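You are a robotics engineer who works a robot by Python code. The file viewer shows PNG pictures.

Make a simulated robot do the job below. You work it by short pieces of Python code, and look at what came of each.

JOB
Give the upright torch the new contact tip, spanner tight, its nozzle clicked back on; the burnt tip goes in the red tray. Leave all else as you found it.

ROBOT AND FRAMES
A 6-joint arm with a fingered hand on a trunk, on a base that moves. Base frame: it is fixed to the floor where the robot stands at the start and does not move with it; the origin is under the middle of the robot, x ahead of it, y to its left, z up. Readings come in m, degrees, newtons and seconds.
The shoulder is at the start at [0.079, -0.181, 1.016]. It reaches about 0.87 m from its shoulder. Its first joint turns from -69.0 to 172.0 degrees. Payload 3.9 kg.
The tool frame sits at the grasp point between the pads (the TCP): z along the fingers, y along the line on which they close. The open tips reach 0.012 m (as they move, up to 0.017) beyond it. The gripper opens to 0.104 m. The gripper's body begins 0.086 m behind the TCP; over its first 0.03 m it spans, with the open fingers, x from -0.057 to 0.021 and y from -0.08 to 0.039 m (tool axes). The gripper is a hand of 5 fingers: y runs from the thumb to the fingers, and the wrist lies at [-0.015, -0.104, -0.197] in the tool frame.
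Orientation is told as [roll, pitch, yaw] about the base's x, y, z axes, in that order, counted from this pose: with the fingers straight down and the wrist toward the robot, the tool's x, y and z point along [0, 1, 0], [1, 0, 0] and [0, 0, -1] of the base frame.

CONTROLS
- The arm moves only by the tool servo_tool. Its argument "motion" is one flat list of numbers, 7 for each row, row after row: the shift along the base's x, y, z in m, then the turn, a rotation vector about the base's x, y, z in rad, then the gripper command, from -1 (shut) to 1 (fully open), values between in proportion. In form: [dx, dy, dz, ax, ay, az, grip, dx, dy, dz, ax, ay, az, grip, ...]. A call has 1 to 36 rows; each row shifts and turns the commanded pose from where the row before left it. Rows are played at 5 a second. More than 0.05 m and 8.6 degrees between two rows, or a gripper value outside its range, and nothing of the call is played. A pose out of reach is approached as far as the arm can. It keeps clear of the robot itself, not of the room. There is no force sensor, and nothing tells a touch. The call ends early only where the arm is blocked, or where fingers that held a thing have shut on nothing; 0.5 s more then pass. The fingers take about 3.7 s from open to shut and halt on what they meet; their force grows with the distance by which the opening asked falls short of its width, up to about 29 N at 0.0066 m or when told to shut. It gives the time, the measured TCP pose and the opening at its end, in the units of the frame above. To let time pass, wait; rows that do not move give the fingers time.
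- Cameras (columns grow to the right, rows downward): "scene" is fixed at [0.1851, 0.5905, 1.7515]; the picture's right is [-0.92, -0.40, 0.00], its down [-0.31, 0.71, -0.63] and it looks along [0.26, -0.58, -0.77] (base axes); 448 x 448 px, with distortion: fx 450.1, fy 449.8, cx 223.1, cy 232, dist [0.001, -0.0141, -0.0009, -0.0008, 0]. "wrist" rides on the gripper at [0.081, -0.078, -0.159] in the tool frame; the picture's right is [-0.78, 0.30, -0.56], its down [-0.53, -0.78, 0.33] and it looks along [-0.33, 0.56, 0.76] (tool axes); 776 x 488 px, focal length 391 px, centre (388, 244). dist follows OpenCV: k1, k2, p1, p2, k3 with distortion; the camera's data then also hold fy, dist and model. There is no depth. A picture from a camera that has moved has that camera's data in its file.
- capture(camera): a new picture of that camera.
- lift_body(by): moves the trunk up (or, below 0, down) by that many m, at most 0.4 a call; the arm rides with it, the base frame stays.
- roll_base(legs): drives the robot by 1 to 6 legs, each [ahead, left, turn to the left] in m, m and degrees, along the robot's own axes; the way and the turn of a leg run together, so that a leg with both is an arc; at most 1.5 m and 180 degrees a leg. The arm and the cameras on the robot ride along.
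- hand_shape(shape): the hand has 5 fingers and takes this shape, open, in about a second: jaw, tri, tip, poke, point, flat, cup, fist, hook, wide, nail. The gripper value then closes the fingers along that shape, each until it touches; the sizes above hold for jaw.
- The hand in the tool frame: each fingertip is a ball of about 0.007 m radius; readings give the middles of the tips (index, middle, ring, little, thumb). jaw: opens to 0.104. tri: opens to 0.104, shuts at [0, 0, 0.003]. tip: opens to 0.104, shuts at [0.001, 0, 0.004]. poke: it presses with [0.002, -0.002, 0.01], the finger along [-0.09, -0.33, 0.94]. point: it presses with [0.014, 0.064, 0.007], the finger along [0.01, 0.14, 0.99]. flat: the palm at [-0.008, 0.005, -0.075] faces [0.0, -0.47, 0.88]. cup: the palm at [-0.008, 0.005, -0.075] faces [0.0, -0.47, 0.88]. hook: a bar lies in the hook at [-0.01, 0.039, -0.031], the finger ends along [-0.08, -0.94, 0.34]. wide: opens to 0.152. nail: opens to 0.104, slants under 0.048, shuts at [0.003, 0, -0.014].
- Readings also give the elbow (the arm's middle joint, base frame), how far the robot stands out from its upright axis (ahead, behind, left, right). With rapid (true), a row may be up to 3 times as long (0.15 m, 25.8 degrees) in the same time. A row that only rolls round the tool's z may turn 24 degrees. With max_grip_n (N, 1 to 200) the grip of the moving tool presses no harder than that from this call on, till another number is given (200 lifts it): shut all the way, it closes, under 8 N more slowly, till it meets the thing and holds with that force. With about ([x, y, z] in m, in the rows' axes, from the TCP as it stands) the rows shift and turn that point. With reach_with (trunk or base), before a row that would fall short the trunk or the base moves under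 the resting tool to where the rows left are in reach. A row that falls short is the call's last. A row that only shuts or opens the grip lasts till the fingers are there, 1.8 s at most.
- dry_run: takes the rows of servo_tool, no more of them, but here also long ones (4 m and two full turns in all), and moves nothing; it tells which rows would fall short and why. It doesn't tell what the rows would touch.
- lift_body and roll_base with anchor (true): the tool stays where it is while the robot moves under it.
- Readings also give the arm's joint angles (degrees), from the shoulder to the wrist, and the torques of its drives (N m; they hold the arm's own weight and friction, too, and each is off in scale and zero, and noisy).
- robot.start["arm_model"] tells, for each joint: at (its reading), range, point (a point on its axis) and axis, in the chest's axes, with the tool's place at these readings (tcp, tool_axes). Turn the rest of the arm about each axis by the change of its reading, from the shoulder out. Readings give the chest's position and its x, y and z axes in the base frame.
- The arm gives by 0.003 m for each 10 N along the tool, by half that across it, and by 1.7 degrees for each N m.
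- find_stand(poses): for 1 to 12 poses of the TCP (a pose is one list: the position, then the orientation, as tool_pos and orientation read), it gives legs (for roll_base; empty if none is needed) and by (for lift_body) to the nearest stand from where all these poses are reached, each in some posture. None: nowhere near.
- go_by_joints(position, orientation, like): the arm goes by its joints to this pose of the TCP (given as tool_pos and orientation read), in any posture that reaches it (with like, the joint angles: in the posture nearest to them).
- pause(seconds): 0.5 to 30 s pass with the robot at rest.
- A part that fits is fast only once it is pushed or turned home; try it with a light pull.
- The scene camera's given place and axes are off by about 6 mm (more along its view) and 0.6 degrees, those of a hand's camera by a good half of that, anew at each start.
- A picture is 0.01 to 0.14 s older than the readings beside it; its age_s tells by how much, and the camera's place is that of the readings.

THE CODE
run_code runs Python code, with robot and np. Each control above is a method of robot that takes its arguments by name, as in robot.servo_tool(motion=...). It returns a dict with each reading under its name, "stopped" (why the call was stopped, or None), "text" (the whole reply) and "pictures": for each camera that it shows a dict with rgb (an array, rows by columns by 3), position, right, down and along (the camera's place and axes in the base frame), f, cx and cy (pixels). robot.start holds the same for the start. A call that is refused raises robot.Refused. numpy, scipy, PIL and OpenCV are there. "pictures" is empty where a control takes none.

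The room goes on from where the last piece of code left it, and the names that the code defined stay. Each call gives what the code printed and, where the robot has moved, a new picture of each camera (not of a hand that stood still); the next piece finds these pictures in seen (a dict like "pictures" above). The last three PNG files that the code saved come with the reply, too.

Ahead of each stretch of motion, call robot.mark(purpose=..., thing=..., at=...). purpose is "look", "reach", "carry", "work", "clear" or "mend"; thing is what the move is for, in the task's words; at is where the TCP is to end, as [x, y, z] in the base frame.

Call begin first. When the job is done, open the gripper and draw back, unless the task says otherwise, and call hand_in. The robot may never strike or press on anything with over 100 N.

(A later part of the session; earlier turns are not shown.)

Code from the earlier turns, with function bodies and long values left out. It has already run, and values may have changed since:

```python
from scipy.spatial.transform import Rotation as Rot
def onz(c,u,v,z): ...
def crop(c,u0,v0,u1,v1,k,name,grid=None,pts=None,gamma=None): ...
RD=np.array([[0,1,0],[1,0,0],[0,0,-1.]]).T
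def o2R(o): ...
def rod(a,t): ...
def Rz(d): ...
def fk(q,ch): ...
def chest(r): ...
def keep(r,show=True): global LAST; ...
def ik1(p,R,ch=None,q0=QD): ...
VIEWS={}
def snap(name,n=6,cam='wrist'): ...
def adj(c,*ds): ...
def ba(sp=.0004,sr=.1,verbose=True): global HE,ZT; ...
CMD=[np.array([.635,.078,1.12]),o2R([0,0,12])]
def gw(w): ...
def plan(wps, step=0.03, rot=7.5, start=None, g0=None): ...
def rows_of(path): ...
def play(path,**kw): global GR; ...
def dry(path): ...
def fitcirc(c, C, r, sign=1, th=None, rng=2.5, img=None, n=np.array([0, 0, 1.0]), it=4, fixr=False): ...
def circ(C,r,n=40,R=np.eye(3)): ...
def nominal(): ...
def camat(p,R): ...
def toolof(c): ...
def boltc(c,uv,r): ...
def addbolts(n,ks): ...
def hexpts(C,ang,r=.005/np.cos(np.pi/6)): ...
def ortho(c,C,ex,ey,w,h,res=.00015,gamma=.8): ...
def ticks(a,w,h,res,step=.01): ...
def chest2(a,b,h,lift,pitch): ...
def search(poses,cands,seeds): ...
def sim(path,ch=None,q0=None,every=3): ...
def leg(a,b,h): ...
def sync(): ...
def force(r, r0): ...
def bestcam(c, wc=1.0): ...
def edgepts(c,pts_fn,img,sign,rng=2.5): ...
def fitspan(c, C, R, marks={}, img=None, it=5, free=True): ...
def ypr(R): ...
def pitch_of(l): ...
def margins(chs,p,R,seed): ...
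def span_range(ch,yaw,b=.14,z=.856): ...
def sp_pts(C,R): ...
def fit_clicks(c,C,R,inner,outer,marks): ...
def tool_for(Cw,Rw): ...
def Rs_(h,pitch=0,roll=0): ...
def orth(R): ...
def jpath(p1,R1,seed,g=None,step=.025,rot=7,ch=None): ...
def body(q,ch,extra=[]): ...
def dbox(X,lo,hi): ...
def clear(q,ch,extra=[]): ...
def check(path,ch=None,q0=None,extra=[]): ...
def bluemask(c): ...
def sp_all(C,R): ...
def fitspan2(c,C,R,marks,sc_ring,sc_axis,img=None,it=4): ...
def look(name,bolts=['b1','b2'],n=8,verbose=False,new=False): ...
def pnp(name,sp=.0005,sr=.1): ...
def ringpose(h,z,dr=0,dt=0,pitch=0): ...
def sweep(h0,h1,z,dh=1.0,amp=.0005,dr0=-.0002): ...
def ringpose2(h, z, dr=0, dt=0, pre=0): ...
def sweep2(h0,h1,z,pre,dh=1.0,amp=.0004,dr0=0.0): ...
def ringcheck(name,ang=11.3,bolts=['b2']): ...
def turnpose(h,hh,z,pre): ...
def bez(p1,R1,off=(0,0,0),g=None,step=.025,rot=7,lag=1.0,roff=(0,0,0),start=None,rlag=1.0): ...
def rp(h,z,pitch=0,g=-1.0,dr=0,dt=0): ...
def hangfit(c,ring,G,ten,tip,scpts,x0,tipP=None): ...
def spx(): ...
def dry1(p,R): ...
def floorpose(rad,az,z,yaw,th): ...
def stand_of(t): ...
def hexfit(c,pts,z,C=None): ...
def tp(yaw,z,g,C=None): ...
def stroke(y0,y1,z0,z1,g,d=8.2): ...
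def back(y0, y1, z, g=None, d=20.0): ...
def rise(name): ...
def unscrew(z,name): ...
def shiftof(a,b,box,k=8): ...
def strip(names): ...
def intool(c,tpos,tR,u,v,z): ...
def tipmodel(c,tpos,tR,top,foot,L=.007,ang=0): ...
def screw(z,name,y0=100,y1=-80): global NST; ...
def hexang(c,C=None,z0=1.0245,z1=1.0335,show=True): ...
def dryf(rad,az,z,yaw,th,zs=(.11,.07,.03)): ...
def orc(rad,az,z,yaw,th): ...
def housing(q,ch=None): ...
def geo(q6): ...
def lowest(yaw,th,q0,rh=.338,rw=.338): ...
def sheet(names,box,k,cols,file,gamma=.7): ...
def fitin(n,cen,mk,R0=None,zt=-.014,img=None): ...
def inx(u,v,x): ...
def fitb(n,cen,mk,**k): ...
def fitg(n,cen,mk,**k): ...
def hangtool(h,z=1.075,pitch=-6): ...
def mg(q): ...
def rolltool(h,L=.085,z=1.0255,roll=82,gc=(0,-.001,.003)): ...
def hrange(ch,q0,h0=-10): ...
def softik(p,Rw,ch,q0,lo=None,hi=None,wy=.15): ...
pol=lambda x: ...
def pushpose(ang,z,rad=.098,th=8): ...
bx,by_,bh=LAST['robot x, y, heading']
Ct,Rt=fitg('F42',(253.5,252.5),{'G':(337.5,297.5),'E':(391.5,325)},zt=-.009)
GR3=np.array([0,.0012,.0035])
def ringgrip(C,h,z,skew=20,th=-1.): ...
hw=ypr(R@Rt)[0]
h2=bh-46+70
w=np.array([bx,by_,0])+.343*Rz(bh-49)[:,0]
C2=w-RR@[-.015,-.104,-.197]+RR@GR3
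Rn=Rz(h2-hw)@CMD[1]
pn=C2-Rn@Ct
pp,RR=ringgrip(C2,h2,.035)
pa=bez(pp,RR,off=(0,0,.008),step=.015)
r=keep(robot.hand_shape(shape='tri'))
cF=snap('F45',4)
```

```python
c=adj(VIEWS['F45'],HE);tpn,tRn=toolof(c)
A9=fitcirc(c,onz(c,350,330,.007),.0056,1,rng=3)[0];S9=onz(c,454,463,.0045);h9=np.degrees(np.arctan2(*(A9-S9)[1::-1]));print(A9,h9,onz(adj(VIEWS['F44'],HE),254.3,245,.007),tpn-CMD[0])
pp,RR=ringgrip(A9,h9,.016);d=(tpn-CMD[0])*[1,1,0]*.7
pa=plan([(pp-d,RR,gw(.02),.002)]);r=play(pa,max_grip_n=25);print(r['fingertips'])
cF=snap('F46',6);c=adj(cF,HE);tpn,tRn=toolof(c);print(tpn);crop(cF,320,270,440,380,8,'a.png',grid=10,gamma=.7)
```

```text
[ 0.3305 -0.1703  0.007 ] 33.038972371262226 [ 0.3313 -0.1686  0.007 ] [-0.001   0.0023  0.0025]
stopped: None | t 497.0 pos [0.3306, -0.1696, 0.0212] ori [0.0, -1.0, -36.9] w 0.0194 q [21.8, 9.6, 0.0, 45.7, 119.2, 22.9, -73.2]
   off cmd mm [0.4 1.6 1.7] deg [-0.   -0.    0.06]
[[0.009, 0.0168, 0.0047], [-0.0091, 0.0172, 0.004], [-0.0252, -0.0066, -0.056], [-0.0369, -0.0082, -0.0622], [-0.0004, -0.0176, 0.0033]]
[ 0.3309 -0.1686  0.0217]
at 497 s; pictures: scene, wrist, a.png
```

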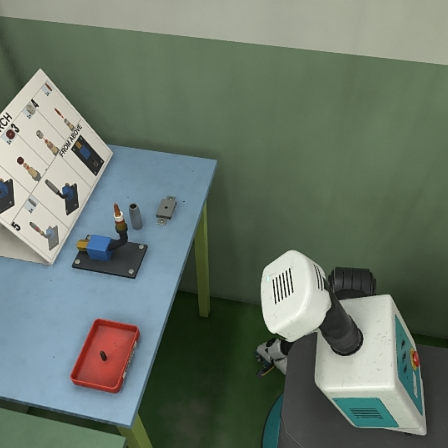

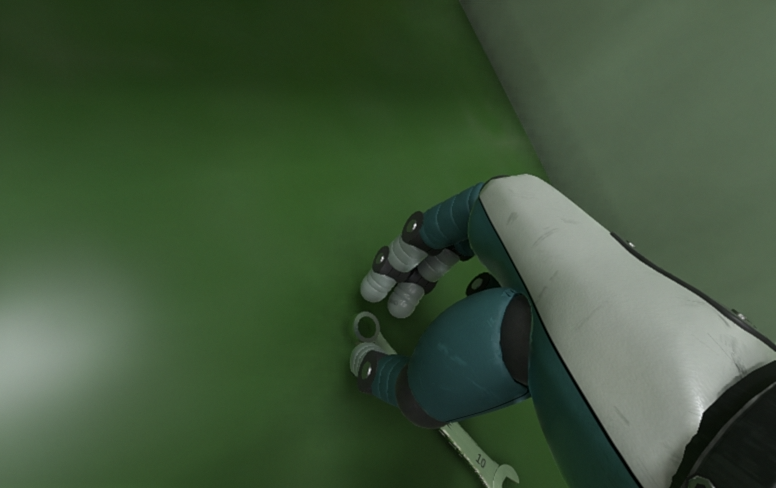

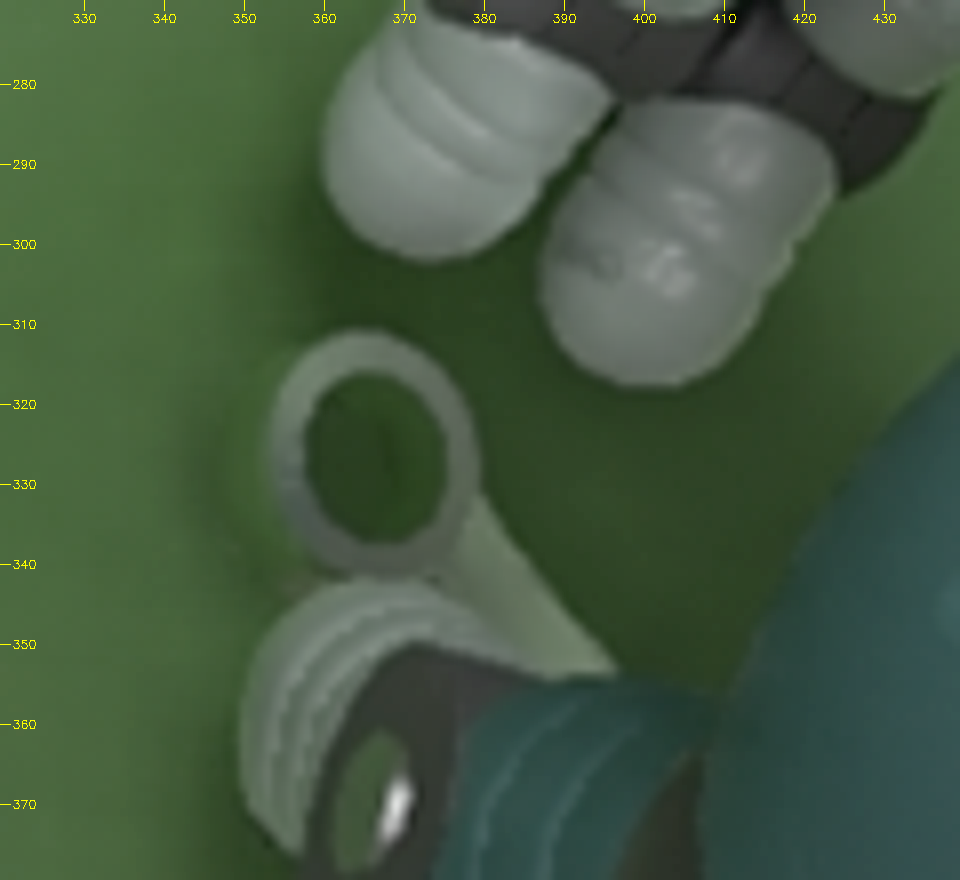

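```python
A9=onz(c,366.5,326.6,.0071);print(A9)
pp,RR=ringgrip(A9,h9,.006,th=-2.);pt=CMD[0]+(pp-tpn);print((pp-tpn)*1e3,pt,pol(pt+RR@[-.015,-.104,-.197]))
pa=[(pt+[0,0,dz],RR,gw(.017)) for dz in (.009,.006,.004,.0025,.001,0)];dry(pa)
r=play(pa);print(r['fingertips'],r['joint torques']);snap('F47',3)
r=play([(CMD[0].copy(),CMD[1].copy(),-1.)]*2,max_grip_n=10);print(r['fingertips'],r['joint torques']);snap('F48',3)
sheet(['F47','F48'],(330,270,440,380),5,2,'a.png')
```

```text
[ 0.3322 -0.1699  0.0071]
[  0.295   -0.534  -12.2369] [ 0.3305 -0.1717  0.0072] (0.342, -48.2)
every row is in reach
fingertips at the last pose, as now bent (base frame): [[0.349, -0.173, 0.006], [0.339, -0.188, 0.006], [0.308, -0.185, 0.065], [0.3, -0.194, 0.071], [0.316, -0.159, 0.005]]
stopped: None | t 498.2 pos [0.3297, -0.1688, 0.0138] ori [0.3, -2.1, -37.0] w 0.0175 q [25.1, 8.0, 0.0, 38.9, 106.6, 22.5, -61.4]
   off cmd mm [-0.8  2.9  6.6] deg [ 0.18 -0.26 -0.03]
[[0.0091, 0.0151, 0.0043], [-0.009, 0.015, 0.0044], [-0.0252, -0.0066, -0.056], [-0.0369, -0.0082, -0.0622], [0.0, -0.0167, 0.0023]] [1.93, 3.56, -0.08, 2.52, -0.26, 0.37, 0.02]
stopped: None | t 499.7 pos [0.3305, -0.1701, 0.0141] ori [0.4, -2.1, -36.9] w 0.007 q [24.8, 8.2, 0.0, 39.5, 107.6, 22.4, -62.3]
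   off cmd mm [0.  1.6 6.9] deg [ 0.26 -0.32  0.08]
[[0.0085, 0.0046, 0.003], [-0.0087, 0.0092, 0.0031], [-0.0251, -0.0054, -0.0609], [-0.0361, -0.0066, -0.0669], [0.0008, -0.0066, 0.0011]] [0.99, 3.41, -0.08, 1.03, -0.15, 0.07, -0.05]
at 500 s; pictures: scene, wrist, a.png
```

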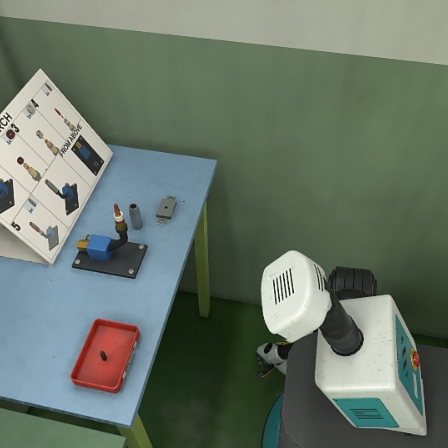

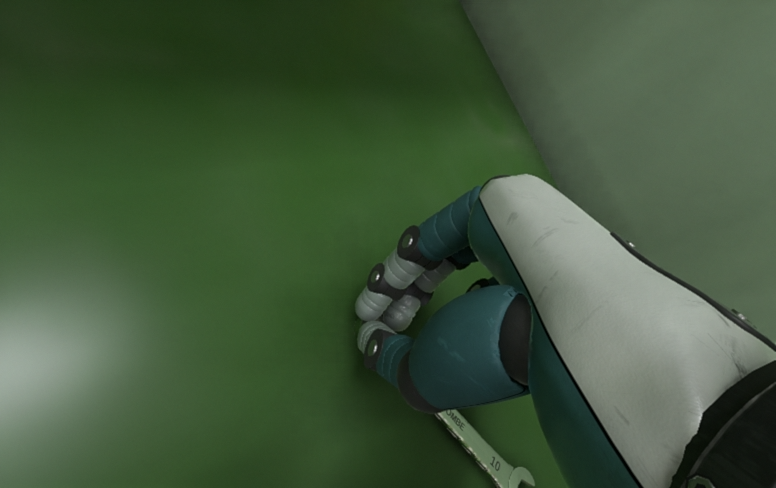

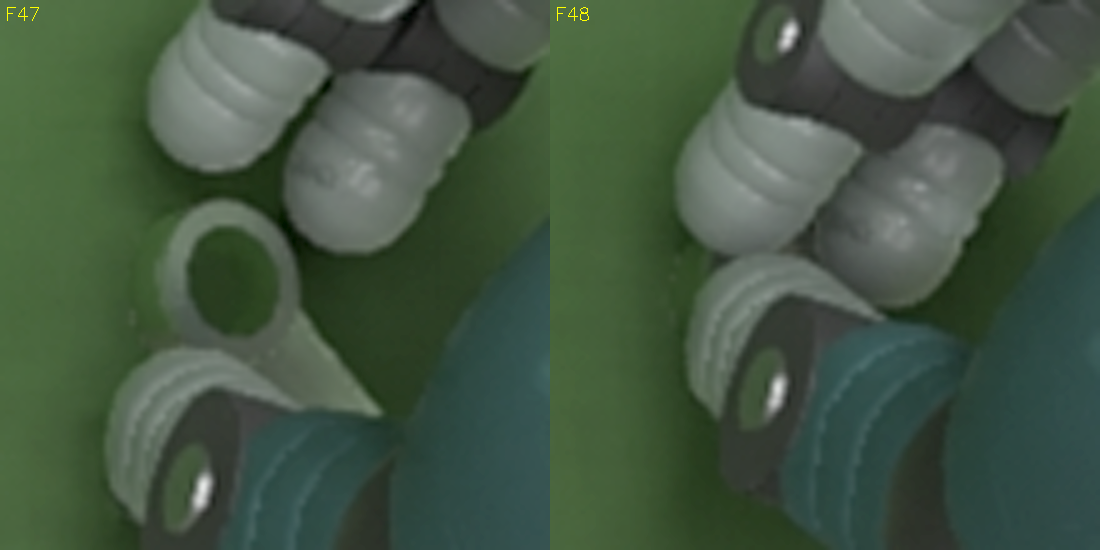

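```python
crop(VIEWS['F47'],440,410,540,488,8,'a.png',grid=10,gamma=.7);crop(VIEWS['F46'],440,410,540,488,8,'b.png',grid=10,gamma=.7)
print(robot.dry_run(motion=[0,0,0,0,0,0,-1])['text'])
for n in ('F45','F46','F47','F48'): rd=VIEWS[n]['read'];print(n,rd['joint angles'],rd['joint torques'],fk(np.array(rd['joint angles']),chest(rd))[0],rd['tool_pos'],rd['chest position'])
```

```text
every row is in reach
fingertips at the last pose, as now bent (base frame): [[0.339, -0.166, 0.011], [0.332, -0.182, 0.011], [0.309, -0.185, 0.075], [0.301, -0.193, 0.081], [0.325, -0.165, 0.013]]
F45 [15.8, 11.6, 0.0, 56.4, 130.5, 23.7, -85.4] [0.69, 4.53, -0.09, 3.73, -0.07, 0.06, 0.01] [ 0.3277 -0.1686  0.0422] [0.3272, -0.1693, 0.0401] [0.0607, 0.1016, 0.859]
F46 [21.8, 9.6, 0.0, 45.7, 119.2, 22.9, -73.2] [1.86, 3.59, -0.04, 2.73, -0.2, 0.18, 0.03] [ 0.3301 -0.169   0.0233] [0.3306, -0.1696, 0.0212] [0.0608, 0.1017, 0.859]
F47 [25.1, 8.0, 0.0, 38.9, 106.6, 22.5, -61.4] [1.93, 3.56, -0.08, 2.52, -0.26, 0.37, 0.02] [ 0.3295 -0.1694  0.0154] [0.3297, -0.1688, 0.0138] [0.0609, 0.1018, 0.859]
F48 [24.8, 8.2, 0.0, 39.5, 107.6, 22.4, -62.3] [0.99, 3.41, -0.08, 1.03, -0.15, 0.07, -0.05] [ 0.3314 -0.1688  0.0174] [0.3305, -0.1701, 0.0141] [0.0617, 0.1036, 0.8599]
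at 500 s; pictures: scene, wrist, a.png, b.png
```

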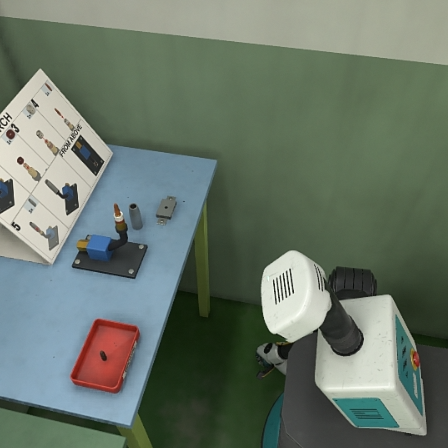

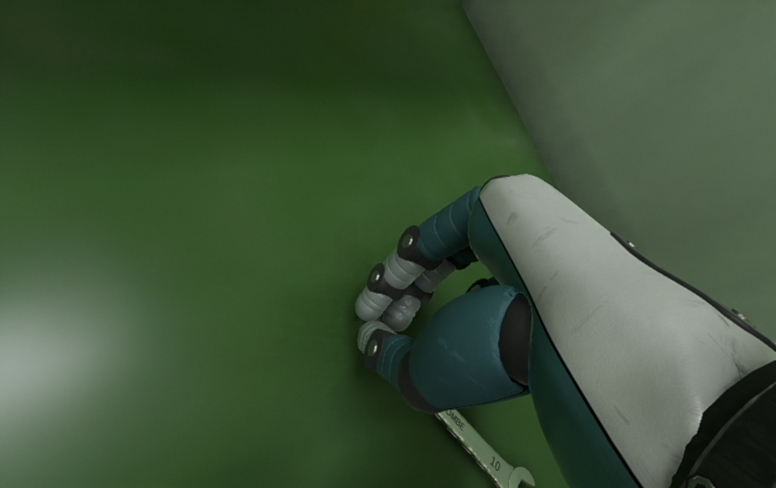

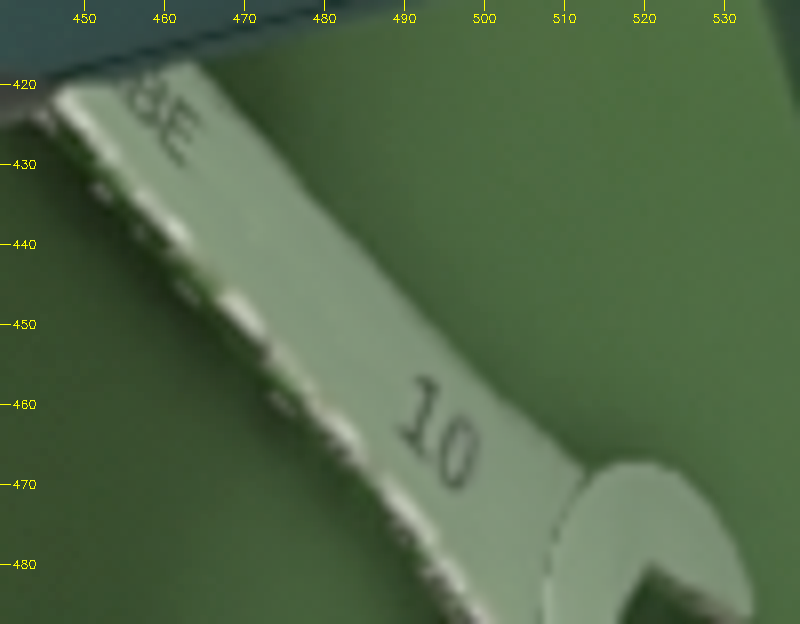

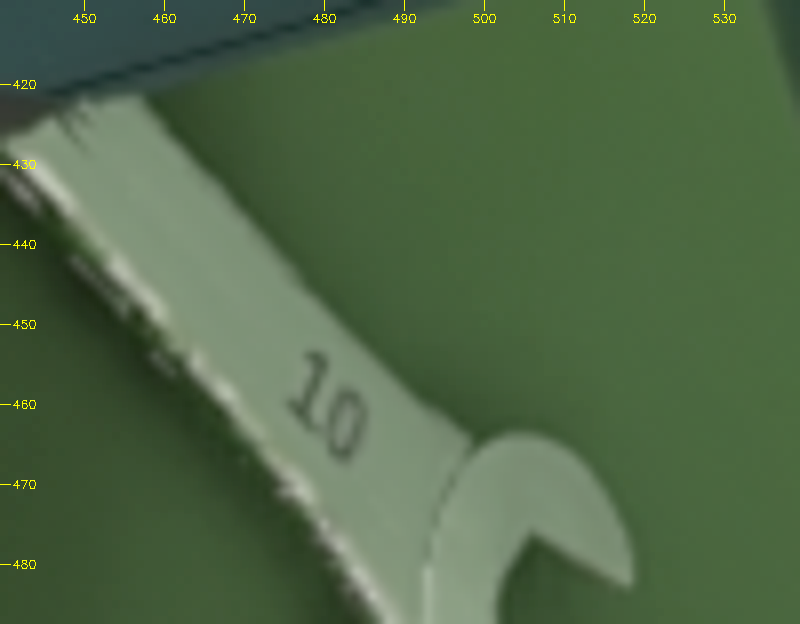

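```python
for n,a,b in (('F45',(350,330),(454,463)),('F46',(366.5,326.6),(480.5,460.5)),('F47',(376.3,325.3),(494.3,464)),('F35',(251.9,252.8),(415.3,351.5))):
    c=adj(VIEWS[n],HE);p,R=toolof(c)
    f=lambda z0:np.linalg.norm((onz(c,*a,z0+.0073)-onz(c,*b,z0+.0041))[:2])
    z0=(f(0)-.0995)/(f(0)-f(.001))*.001;print(n,round(z0,4),'TCP over floor',round(p[2]-z0,4))
for n,a,b in (('W17',(228.5,238),(402.5,344.5)),('W16',(211.5,253),(381.5,351))):
    c=adj(VIEWS[n],HE);p,R=toolof(c)
    f=lambda z0:np.linalg.norm((onz(c,*a,ZT+z0+.0073)-onz(c,*b,ZT+z0+.0041))[:2])
    z0=(f(0)-.0995)/(f(0)-f(.001))*.001;print(n,round(z0,4),'TCP over table',round(p[2]-z0-ZT,4),VIEWS[n]['read']['joint torques'])
```

```text
F45 0.0006 TCP over floor 0.0404
F46 -0.0002 TCP over floor 0.0219
F47 -0.0007 TCP over floor 0.0139
F35 -0.0025 TCP over floor 0.0182
W17 -0.0002 TCP over table 0.0135 [18.77, 1.38, -0.09, 4.76, -0.77, -0.06, 0.0]
W16 -0.0003 TCP over table 0.0287 [20.57, 2.45, -0.1, 6.21, -1.4, -0.12, 0.01]
at 500 s; pictures: none, as the robot has not moved
```

```python
sync();p=CMD[0].copy()
r=play([(p+[0,0,dz],CMD[1].copy(),-1.) for dz in (.002,.005,.009,.013,.016)]);print(r['fingertips'],r['joint torques']);snap('F49',3)
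sheet(['F48','F49'],(330,270,560,488),2.3,2,'a.png')
```

```text
stopped: None | t 501.2 pos [0.33, -0.1688, 0.0305] ori [0.3, -2.0, -36.8] w 0.0076 q [18.9, 10.0, 0.0, 51.0, 121.9, 24.3, -75.8]
   off cmd mm [-0.5  1.3  0.4] deg [-0.02  0.14  0.1 ]
[[0.0085, 0.0046, 0.003], [-0.0092, 0.0072, 0.0029], [-0.0248, -0.0047, -0.0643], [-0.038, -0.0064, -0.0689], [0.0008, -0.0066, 0.0011]] [1.06, 4.32, -0.06, 3.29, -0.11, 0.17, 0.02]
at 501 s; pictures: scene, wrist, a.png
```

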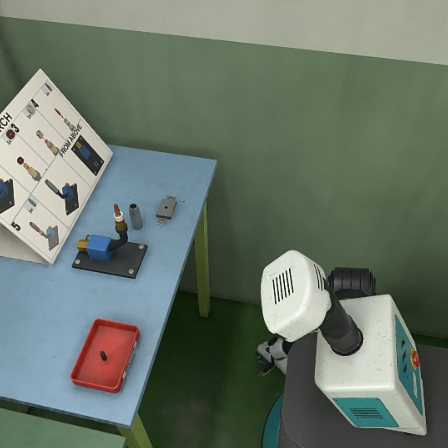

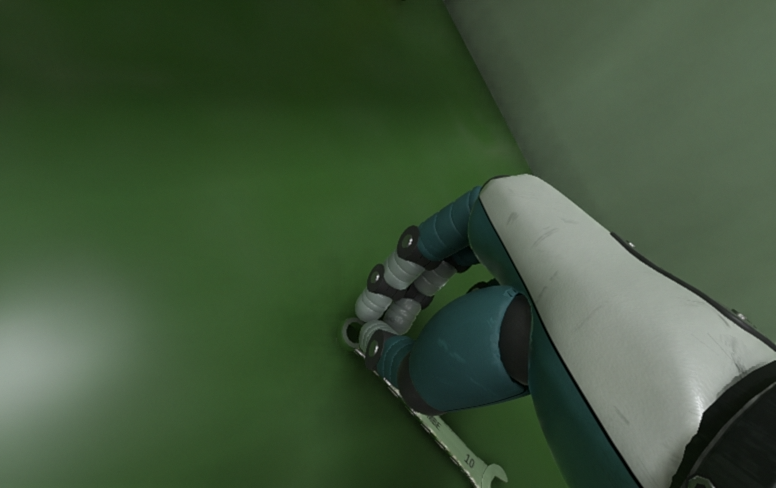

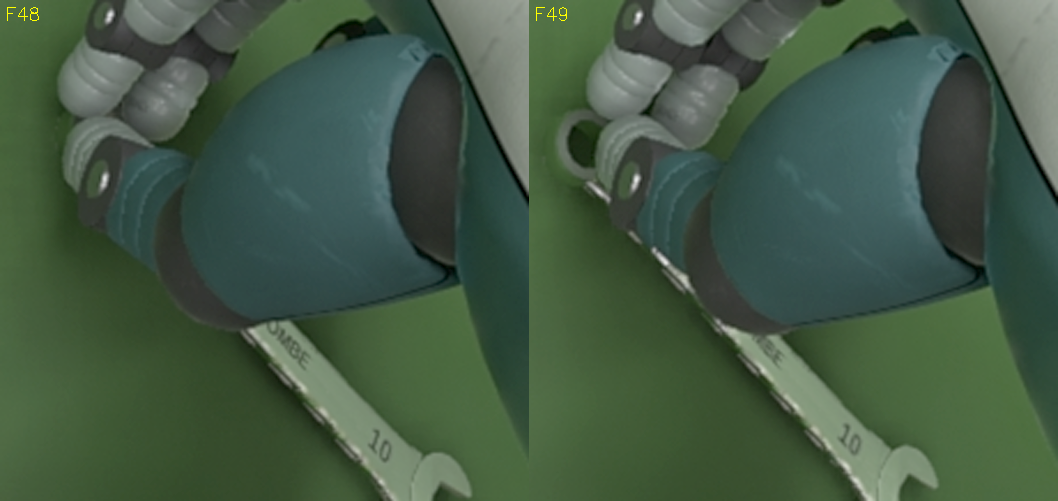

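```python
R_=lambda n:VIEWS[n]['read']
for a,b in (('F47','F46'),('F48','F46'),('F49','F46'),('F45','F46'),('F36','F44'),('F37','F44'),('F42','F44'),('F10','F12'),('F27','F12'),('W17','W16'),('W18','W16')):
    print(a,b,force(R_(a),R_(b)),np.round(np.array(R_(a)['joint torques'])-R_(b)['joint torques'],2))
```

```text
F47 F46 [ 0.9  0.1 -2.5] [ 0.07 -0.03 -0.04 -0.21 -0.06  0.19 -0.01]
F48 F46 [-1.4  1.8 11.2] [-0.87 -0.18 -0.04 -1.7   0.05 -0.11 -0.08]
F49 F46 [ 1.4 -0.6 -4.7] [-0.8   0.73 -0.02  0.56  0.09 -0.01 -0.01]
F45 F46 [ 2.8 -1.3 -9.5] [-1.17  0.94 -0.05  1.    0.13 -0.12 -0.02]
F36 F44 [ 1.8 -1.3 -6.2] [-0.03 -1.64  0.    0.28 -0.05  0.02  0.  ]
F37 F44 [-3.6  0.5 12.7] [ 1.35 -1.3   0.12  0.33  0.03 -0.17 -0.06]
F42 F44 [-1.7  0.3  5.7] [ 0.57 -0.34  0.04  0.1  -0.01 -0.09 -0.01]
F10 F12 [-1.2 -1.   7.9] [ 1.28 -2.03 -0.01 -0.25  0.11 -0.57 -0.02]
F27 F12 [-5.4 -1.8 24.8] [ 0.62 -2.33 -0.03 -0.02  0.17 -0.76 -0.1 ]
W17 W16 [ 0.2 -0.5  3.8] [-1.8  -1.07  0.01 -1.45  0.63  0.06 -0.01]
W18 W16 [-0.3  0.4  7.7] [-3.89 -0.52  0.03 -2.5   1.12  0.11 -0.02]
at 501 s; pictures: none, as the robot has not moved
```

```python
c=adj(VIEWS['F49'],HE);tpn,tRn=toolof(c)
A9=onz(c,353.5,333,.007);S9=onz(c,469.3,461,.0042);h9=np.degrees(np.arctan2(*(A9-S9)[1::-1]));print(A9,h9,np.linalg.norm(A9-S9))
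Pn=A9-.0655*Rz(h9)[:,0];Pn[2]=.007
Rg=Rz(h9-90)@rod([0,1,0],np.radians(6.5))@RD
pg2=Pn-Rg@[.003,-.001,-.0142];print(pg2,pol(pg2+Rg@[-.015,-.104,-.197]))
r=keep(robot.hand_shape(shape='nail'));GR=1.
pa=bez(pg2+[0,0,.018],Rg,off=(0,0,.006),g=gw(.019),step=.0055,rot=4)
t=robot.dry_run(motion=rows_of(pa+[(pg2+[0,0,.012],Rg,GR),(pg2+[0,0,.005],Rg,GR),(pg2,Rg,GR)]))['text'];print(t)
r=play(pa,max_grip_n=25)
cF=snap('F50',6);c=adj(cF,HE);tpn,tRn=toolof(c);print(tpn,r['fingertips']);crop(cF,220,210,470,410,4,'a.png',grid=10,gamma=.7)
```

```text
[ 0.3309 -0.1675  0.007 ] 34.7112956059308 0.10036434695351368
[ 0.2742 -0.206  -0.0072] (0.348, -53.9)
stopped: None | t 502.2 pos [0.3299, -0.169, 0.0304] ori [0.2, -2.2, -36.9] w 0.094 q [18.9, 10.0, 0.0, 51.0, 121.8, 24.3, -75.7]
every row is in reach
fingertips at the last pose, as now bent (base frame): [[0.305, -0.252, -0.017], [0.266, -0.211, 0.038], [0.253, -0.219, 0.048], [0.243, -0.225, 0.056], [0.24, -0.157, -0.001]]
stopped: None | t 505.9 pos [0.2735, -0.2067, 0.0102] ori [-0.2, 6.7, -55.2] w 0.0193 q [19.9, 13.9, 0.0, 42.0, 142.2, 25.1, -75.3]
   off cmd mm [-0.7 -0.7 -0.6] deg [0.05 0.28 0.11]
[ 0.2738 -0.2047  0.0109] [[0.0032, 0.0169, -0.0142], [-0.0087, -0.0036, -0.0467], [-0.0253, -0.0073, -0.0553], [-0.0363, -0.0084, -0.062], [0.0026, -0.0172, -0.0146]]
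at 506 s; pictures: scene, wrist, a.png
```

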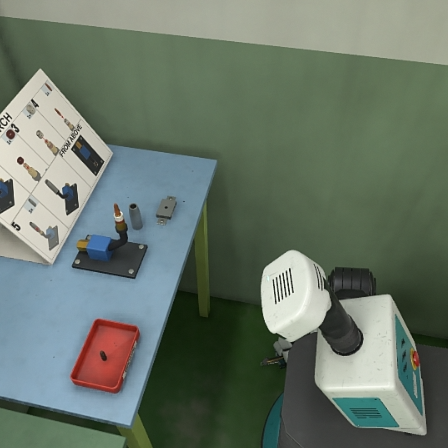

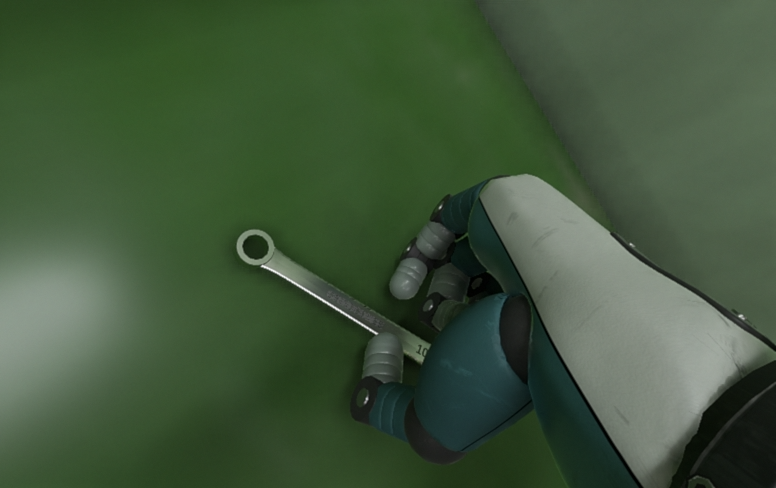

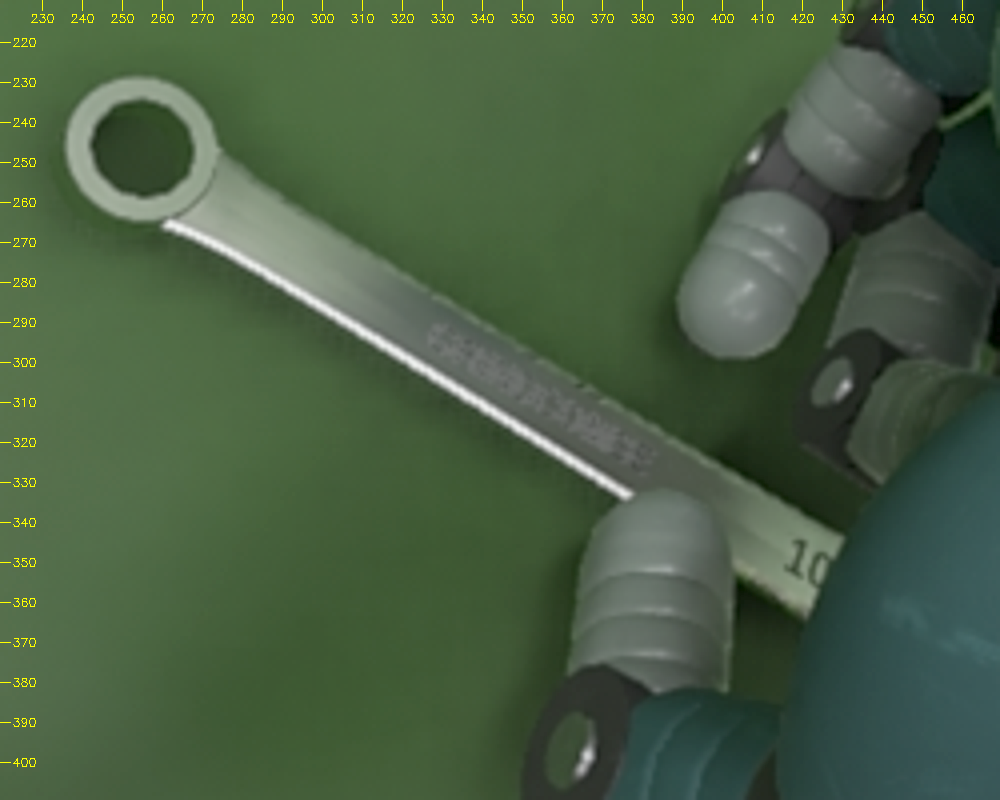

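```python
A9=onz(c,255,246.3,.007);S9=onz(c,421.5,350.5,.0042);h9=np.degrees(np.arctan2(*(A9-S9)[1::-1]));print(A9,h9)
Pn=A9-.0645*Rz(h9)[:,0];Pn[2]=.007
Rg=Rz(h9-90)@rod([0,1,0],np.radians(6.5))@RD
pg2=Pn-Rg@[.003,-.0005,-.0142];pt=CMD[0]+(pg2-tpn);pt[2]=-.008;print((pg2-tpn)*1e3,pt)
pa=[(pt+[0,0,dz],Rg,GR) for dz in (.012,.007,.004,.002,.001,0)];dry(pa)
r=play(pa);print(r['fingertips'][0],r['fingertips'][4],r['joint torques'])
G4=gw(.004)
r=play([(CMD[0].copy(),CMD[1].copy(),G4)]*2,max_grip_n=7);print(r['fingertips'],r['joint torques'])
snap('F51',3);out=Rz(bh-50)[:,0];p=CMD[0].copy()
r=play([(p+[0,0,dz]+out*dz*.2,Rg,G4) for dz in (.003,.007,.012,.018,.023)]);print(r['fingertips']);snap('F52',3)
for n in ('F53','F54'):
    r=keep(robot.pause(seconds=2.5));snap(n,3);print(r['fingertips'])
ns=['F51','F52','F53','F54']
sheet(ns,(210,200,470,400),2,2,'a.png');sheet(ns,(350,280,440,360),6,2,'b.png')
```

```text
[ 0.3312 -0.1679  0.007 ] 33.94050131817514
[  0.7802  -0.0204 -18.0845] [ 0.275 -0.206 -0.008]
every row is in reach
fingertips at the last pose, as now bent (base frame): [[0.287, -0.219, 0.004], [0.268, -0.212, 0.039], [0.253, -0.219, 0.048], [0.244, -0.225, 0.055], [0.267, -0.192, 0.009]]
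stopped: None | t 507.5 pos [0.2725, -0.207, -0.0066] ori [-0.3, 6.4, -56.2] w 0.0194 q [30.6, 11.6, 0.0, 22.7, 122.0, 20.3, -56.1]
   off cmd mm [-2.5 -1.   1.4] deg [-0.25  0.19 -0.11]
[0.0027, 0.0161, -0.0145] [0.0026, -0.0172, -0.0146] [3.01, 2.09, -0.06, 2.06, 0.17, -0.54, -0.06]
stopped: None | t 509.0 pos [0.2743, -0.2062, -0.0062] ori [-0.2, 6.6, -56.1] w 0.0078 q [30.8, 11.6, 0.0, 22.4, 122.1, 20.0, -56.2]
   off cmd mm [-0.7 -0.2  1.8] deg [-0.03  0.22 -0.02]
[[0.0038, 0.0103, -0.0152], [-0.0092, -0.004, -0.0529], [-0.0247, -0.0066, -0.0613], [-0.0357, -0.0074, -0.0663], [0.0028, -0.0117, -0.0149]] [2.26, 2.11, -0.12, 0.69, 0.19, -0.22, -0.12]
stopped: None | t 510.5 pos [0.277, -0.2084, 0.0146] ori [-0.3, 6.8, -56.1] w 0.0062 q [19.1, 14.6, 0.0, 44.3, 145.6, 26.6, -77.6]
   off cmd mm [-1.6  0.4 -0.4] deg [ 0.08  0.41 -0.01]
[[0.0041, 0.0093, -0.0136], [-0.0088, -0.0024, -0.0597], [-0.0256, -0.0036, -0.0664], [-0.0365, -0.0052, -0.0719], [0.0028, -0.0117, -0.0149]]
stopped: None | t 513.0 pos [0.2769, -0.2085, 0.0147] ori [-0.2, 6.8, -56.0] w 0.0056 q [19.0, 14.6, 0.0, 44.4, 145.7, 26.6, -77.6]
[[0.0041, 0.0093, -0.0136], [-0.0088, -0.0024, -0.0597], [-0.0256, -0.0036, -0.0664], [-0.0365, -0.0052, -0.0719], [0.0026, -0.0126, -0.0142]]
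stopped: None | t 515.5 pos [0.2769, -0.2085, 0.0147] ori [-0.2, 6.8, -56.0] w 0.0059 q [19.0, 14.6, 0.0, 44.4, 145.7, 26.6, -77.6]
[[0.0039, 0.0085, -0.0147], [-0.0088, -0.0024, -0.0597], [-0.0256, -0.0036, -0.0664], [-0.0365, -0.0052, -0.0719], [0.0026, -0.0126, -0.0142]]
at 515 s; pictures: scene, wrist, a.png, b.png
```

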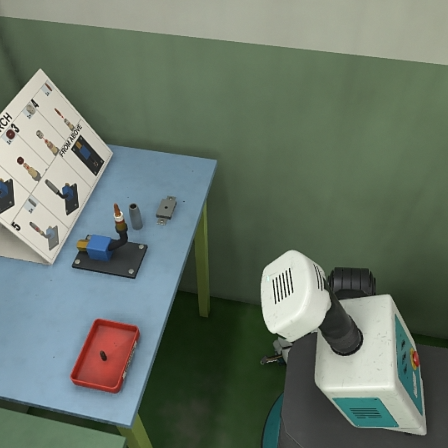

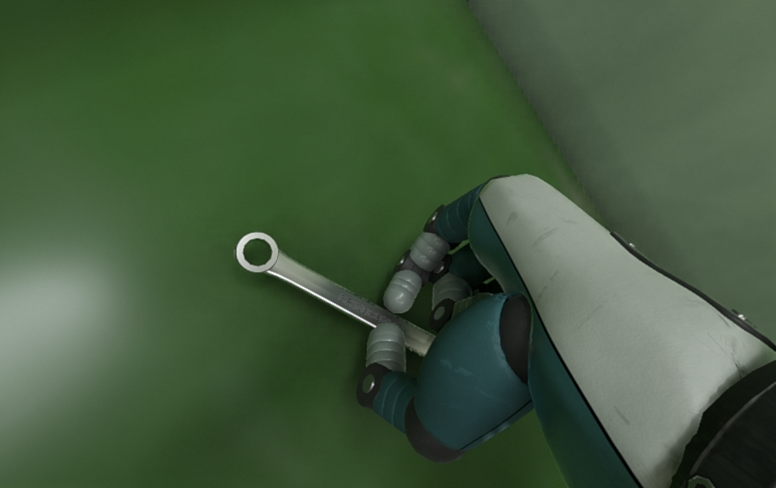

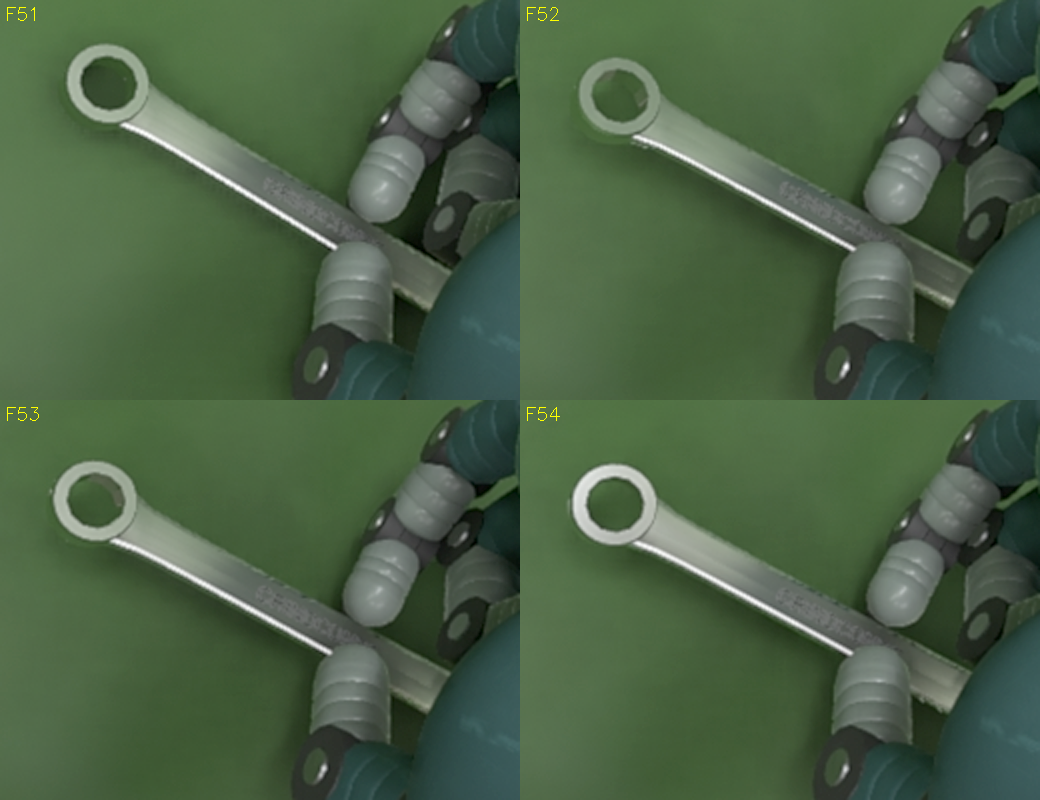

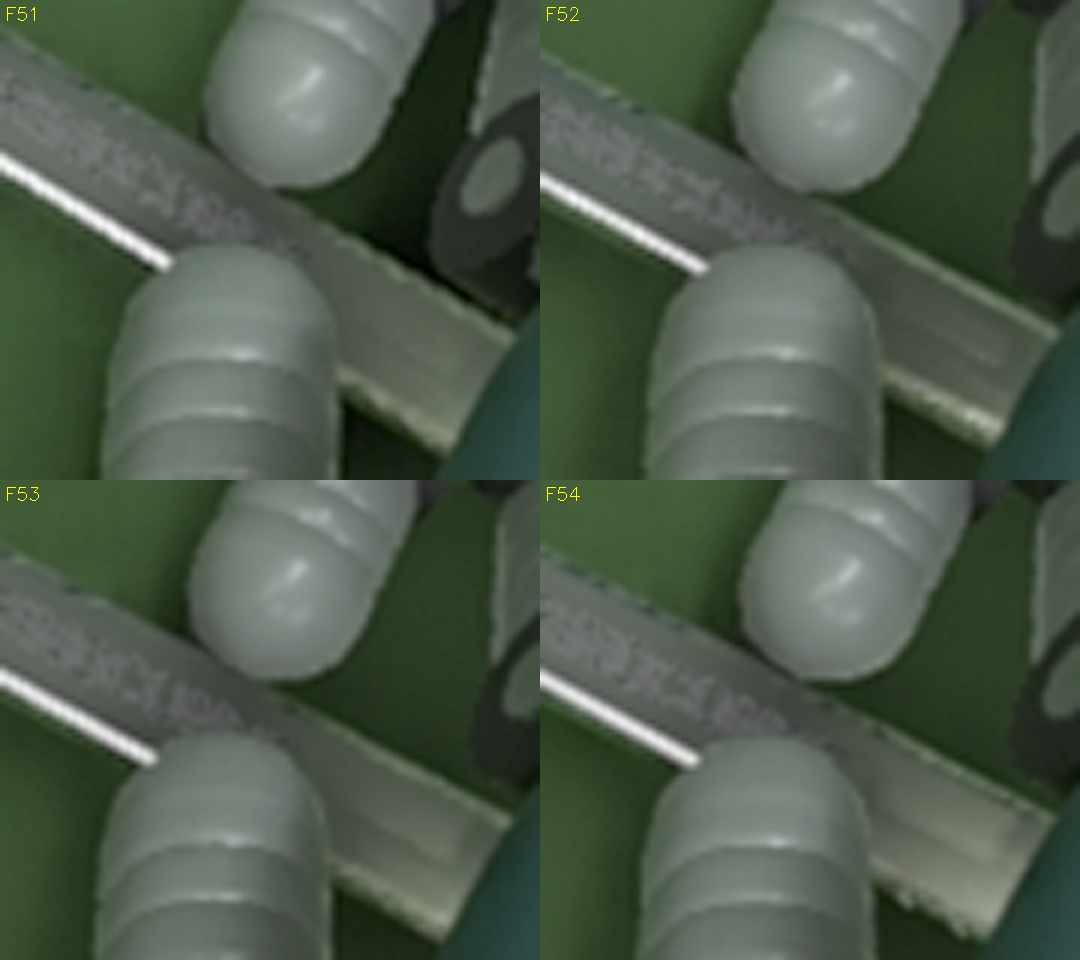

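```python
for n in ('F55','F56','F57'):
    r=keep(robot.pause(seconds=4));snap(n,3);print(r['fingertips'][0],r['fingertips'][4])
    if r['stopped']: break
ns=[n for n in ['F54','F55','F56','F57'] if n in VIEWS]
sheet(ns,(210,200,470,400),2,2,'a.png');sheet(ns,(350,280,440,360),6,2,'b.png')
```

```text
stopped: None | t 519.5 pos [0.2769, -0.2085, 0.0147] ori [-0.2, 6.8, -56.0] w 0.006 q [19.0, 14.6, 0.0, 44.4, 145.7, 26.6, -77.6]
[0.0039, 0.0085, -0.0147] [0.0026, -0.0126, -0.0142]
stopped: None | t 523.5 pos [0.2769, -0.2085, 0.0147] ori [-0.2, 6.8, -56.0] w 0.0058 q [19.0, 14.6, 0.0, 44.4, 145.7, 26.6, -77.6]
[0.0038, 0.0093, -0.0134] [0.004, -0.0119, -0.0156]
stopped: None | t 527.5 pos [0.2769, -0.2085, 0.0147] ori [-0.2, 6.8, -56.0] w 0.0058 q [19.0, 14.6, 0.0, 44.4, 145.7, 26.6, -77.6]
[0.0038, 0.0093, -0.0134] [0.004, -0.0119, -0.0156]
at 527 s; pictures: scene, wrist, a.png, b.png
```

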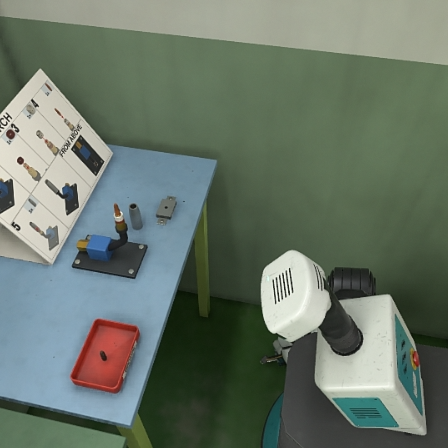

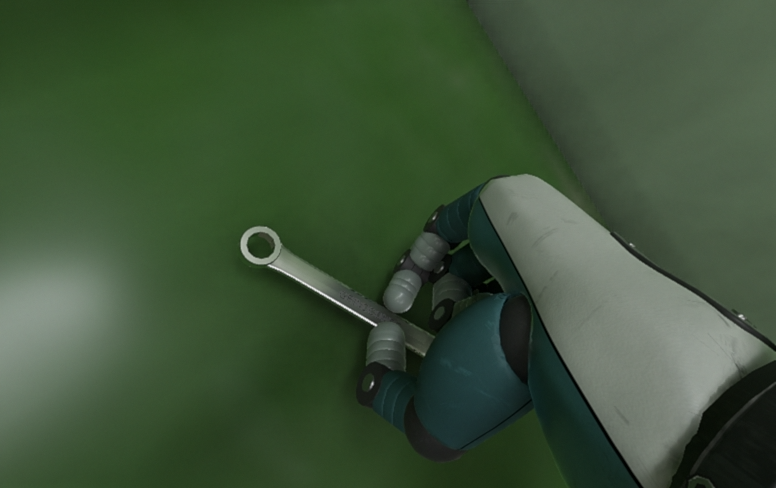

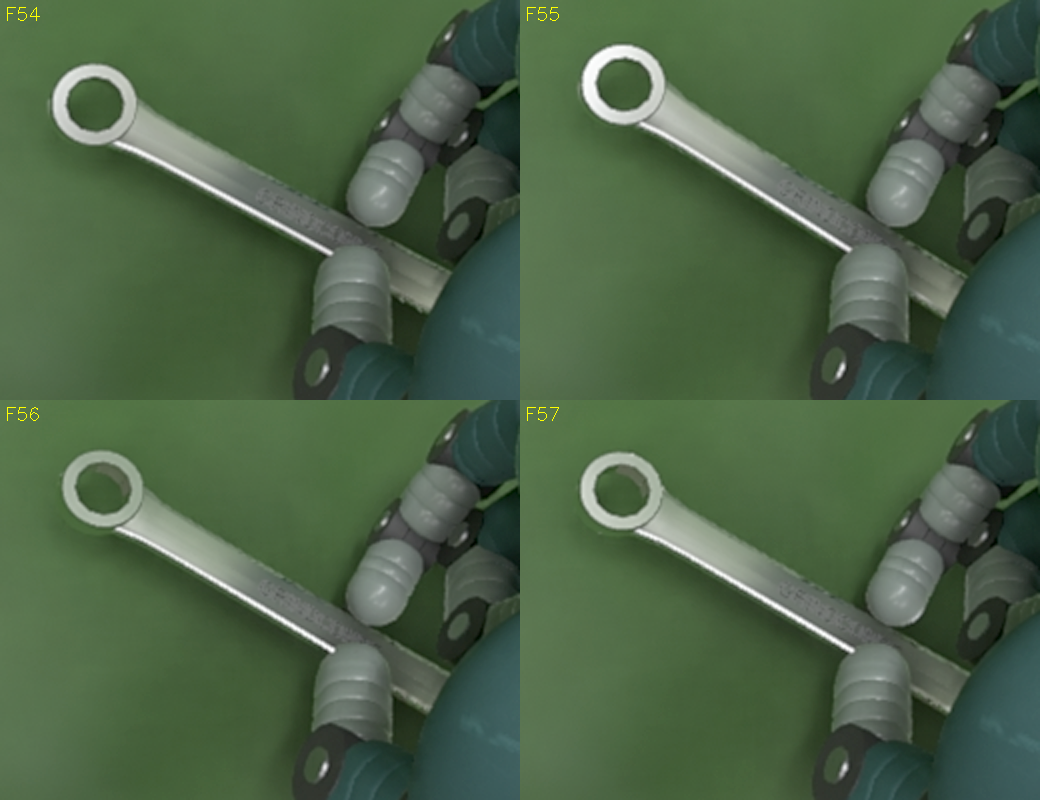

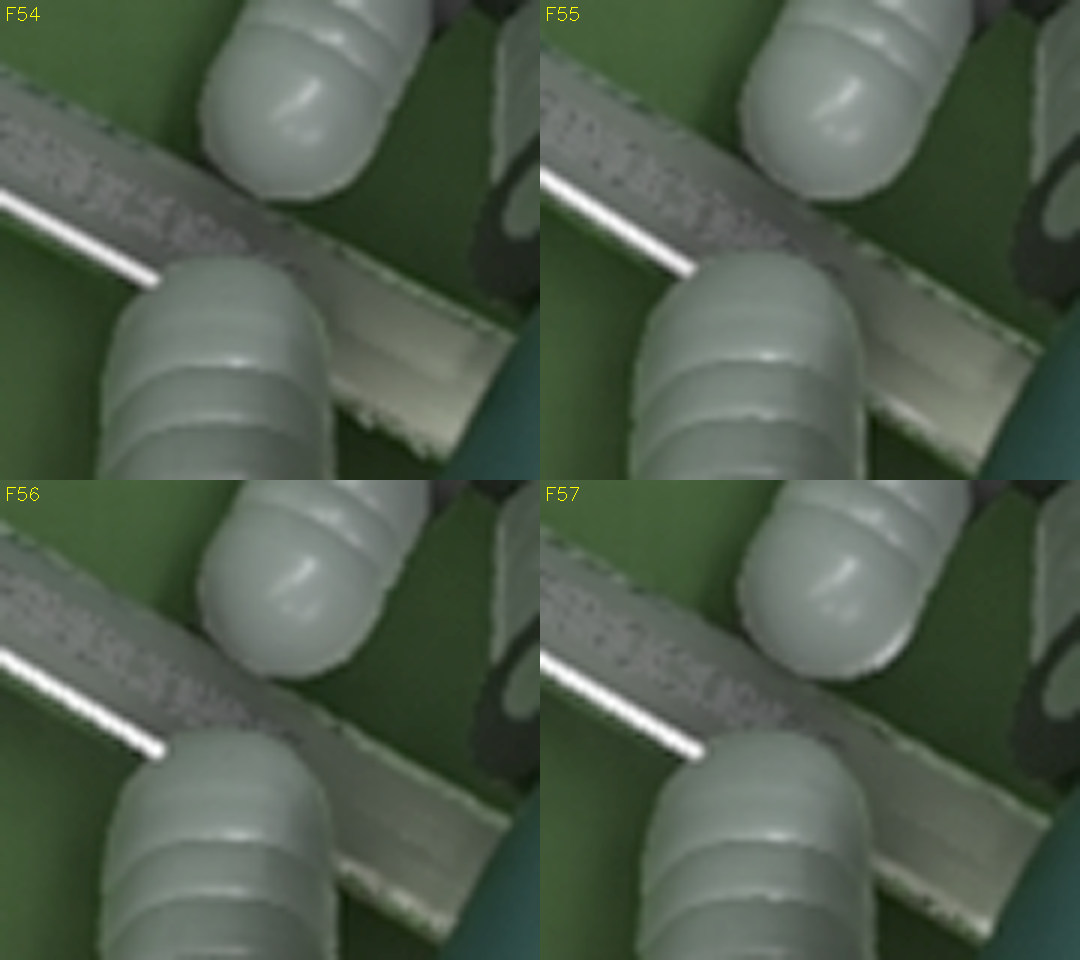

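```python
Ct,Rt=fitg('F57',(261,245.7),{'G':(342.3,294.5),'E':(395,325)},zt=-.004)
robot.mark(purpose='carry',thing='spanner',at=[float(x) for x in hangtool(40,1.04)[0]])
p=CMD[0].copy();R0_=CMD[1].copy()
pE=np.array([bx,by_,.12])+.458*Rz(bh-48)[:,0];RE=o2R([0,0,bh-64]);rv=Rot.from_matrix(RE@R0_.T).as_rotvec()
ss=lambda n:[(lambda t:t*t*(3-2*t))(i/n) for i in range(1,n+1)]
pa=[(p+(pE-p)*f,Rot.from_rotvec(rv*f).as_matrix()@R0_,G4) for f in ss(9)]
t=robot.dry_run(motion=rows_of(pa))['text'];print(t)
if 'every row' in t:
    r=play(pa);print(r['fingertips'][0],r['fingertips'][4]);snap('F58',3)
    if not r['stopped'] and r['width']>.004:
        r=keep(robot.lift_body(by=.4));sync();print(r['fingertips'][0],r['fingertips'][4],r['trunk travel left (down, up)']);snap('F59',3)
    sheet([n for n in ['F57','F58','F59'] if n in VIEWS],(210,200,470,400),2,2,'a.png')
```

```text
F57 ring [67.5 -0.7 -8.5] ypr in hand [ -0.2   0.9 -11.6] world [ 0.3343 -0.1688  0.0246] [33.9  1.2 -4.8] shank centre at pinch [ 2.9 -0.  -5.4] res 0.11
every row is in reach
fingertips at the last pose, as now bent (base frame): [[0.335, -0.189, 0.134], [0.318, -0.188, 0.179], [0.305, -0.197, 0.186], [0.295, -0.203, 0.191], [0.322, -0.173, 0.135]]
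stopped: None | t 529.7 pos [0.3267, -0.1845, 0.1216] ori [-0.4, 0.4, -52.1] w 0.0058 q [4.9, 16.9, 0.0, 83.8, 153.1, 48.7, -90.5]
   off cmd mm [-0.9  0.4  1.6] deg [0.07 0.56 0.  ]
[0.0038, 0.0093, -0.0134] [0.004, -0.0119, -0.0156]
stopped: None | t 535.1 pos [0.327, -0.1848, 0.5206] ori [-0.3, 0.3, -52.0] w 0.0057 q [5.5, 11.2, 0.0, 43.1, 142.3, 37.5, -87.3]
[0.0038, 0.0093, -0.0134] [0.0021, -0.0127, -0.014] [-0.4, 0.057]
at 535 s; pictures: scene, wrist, a.png
```

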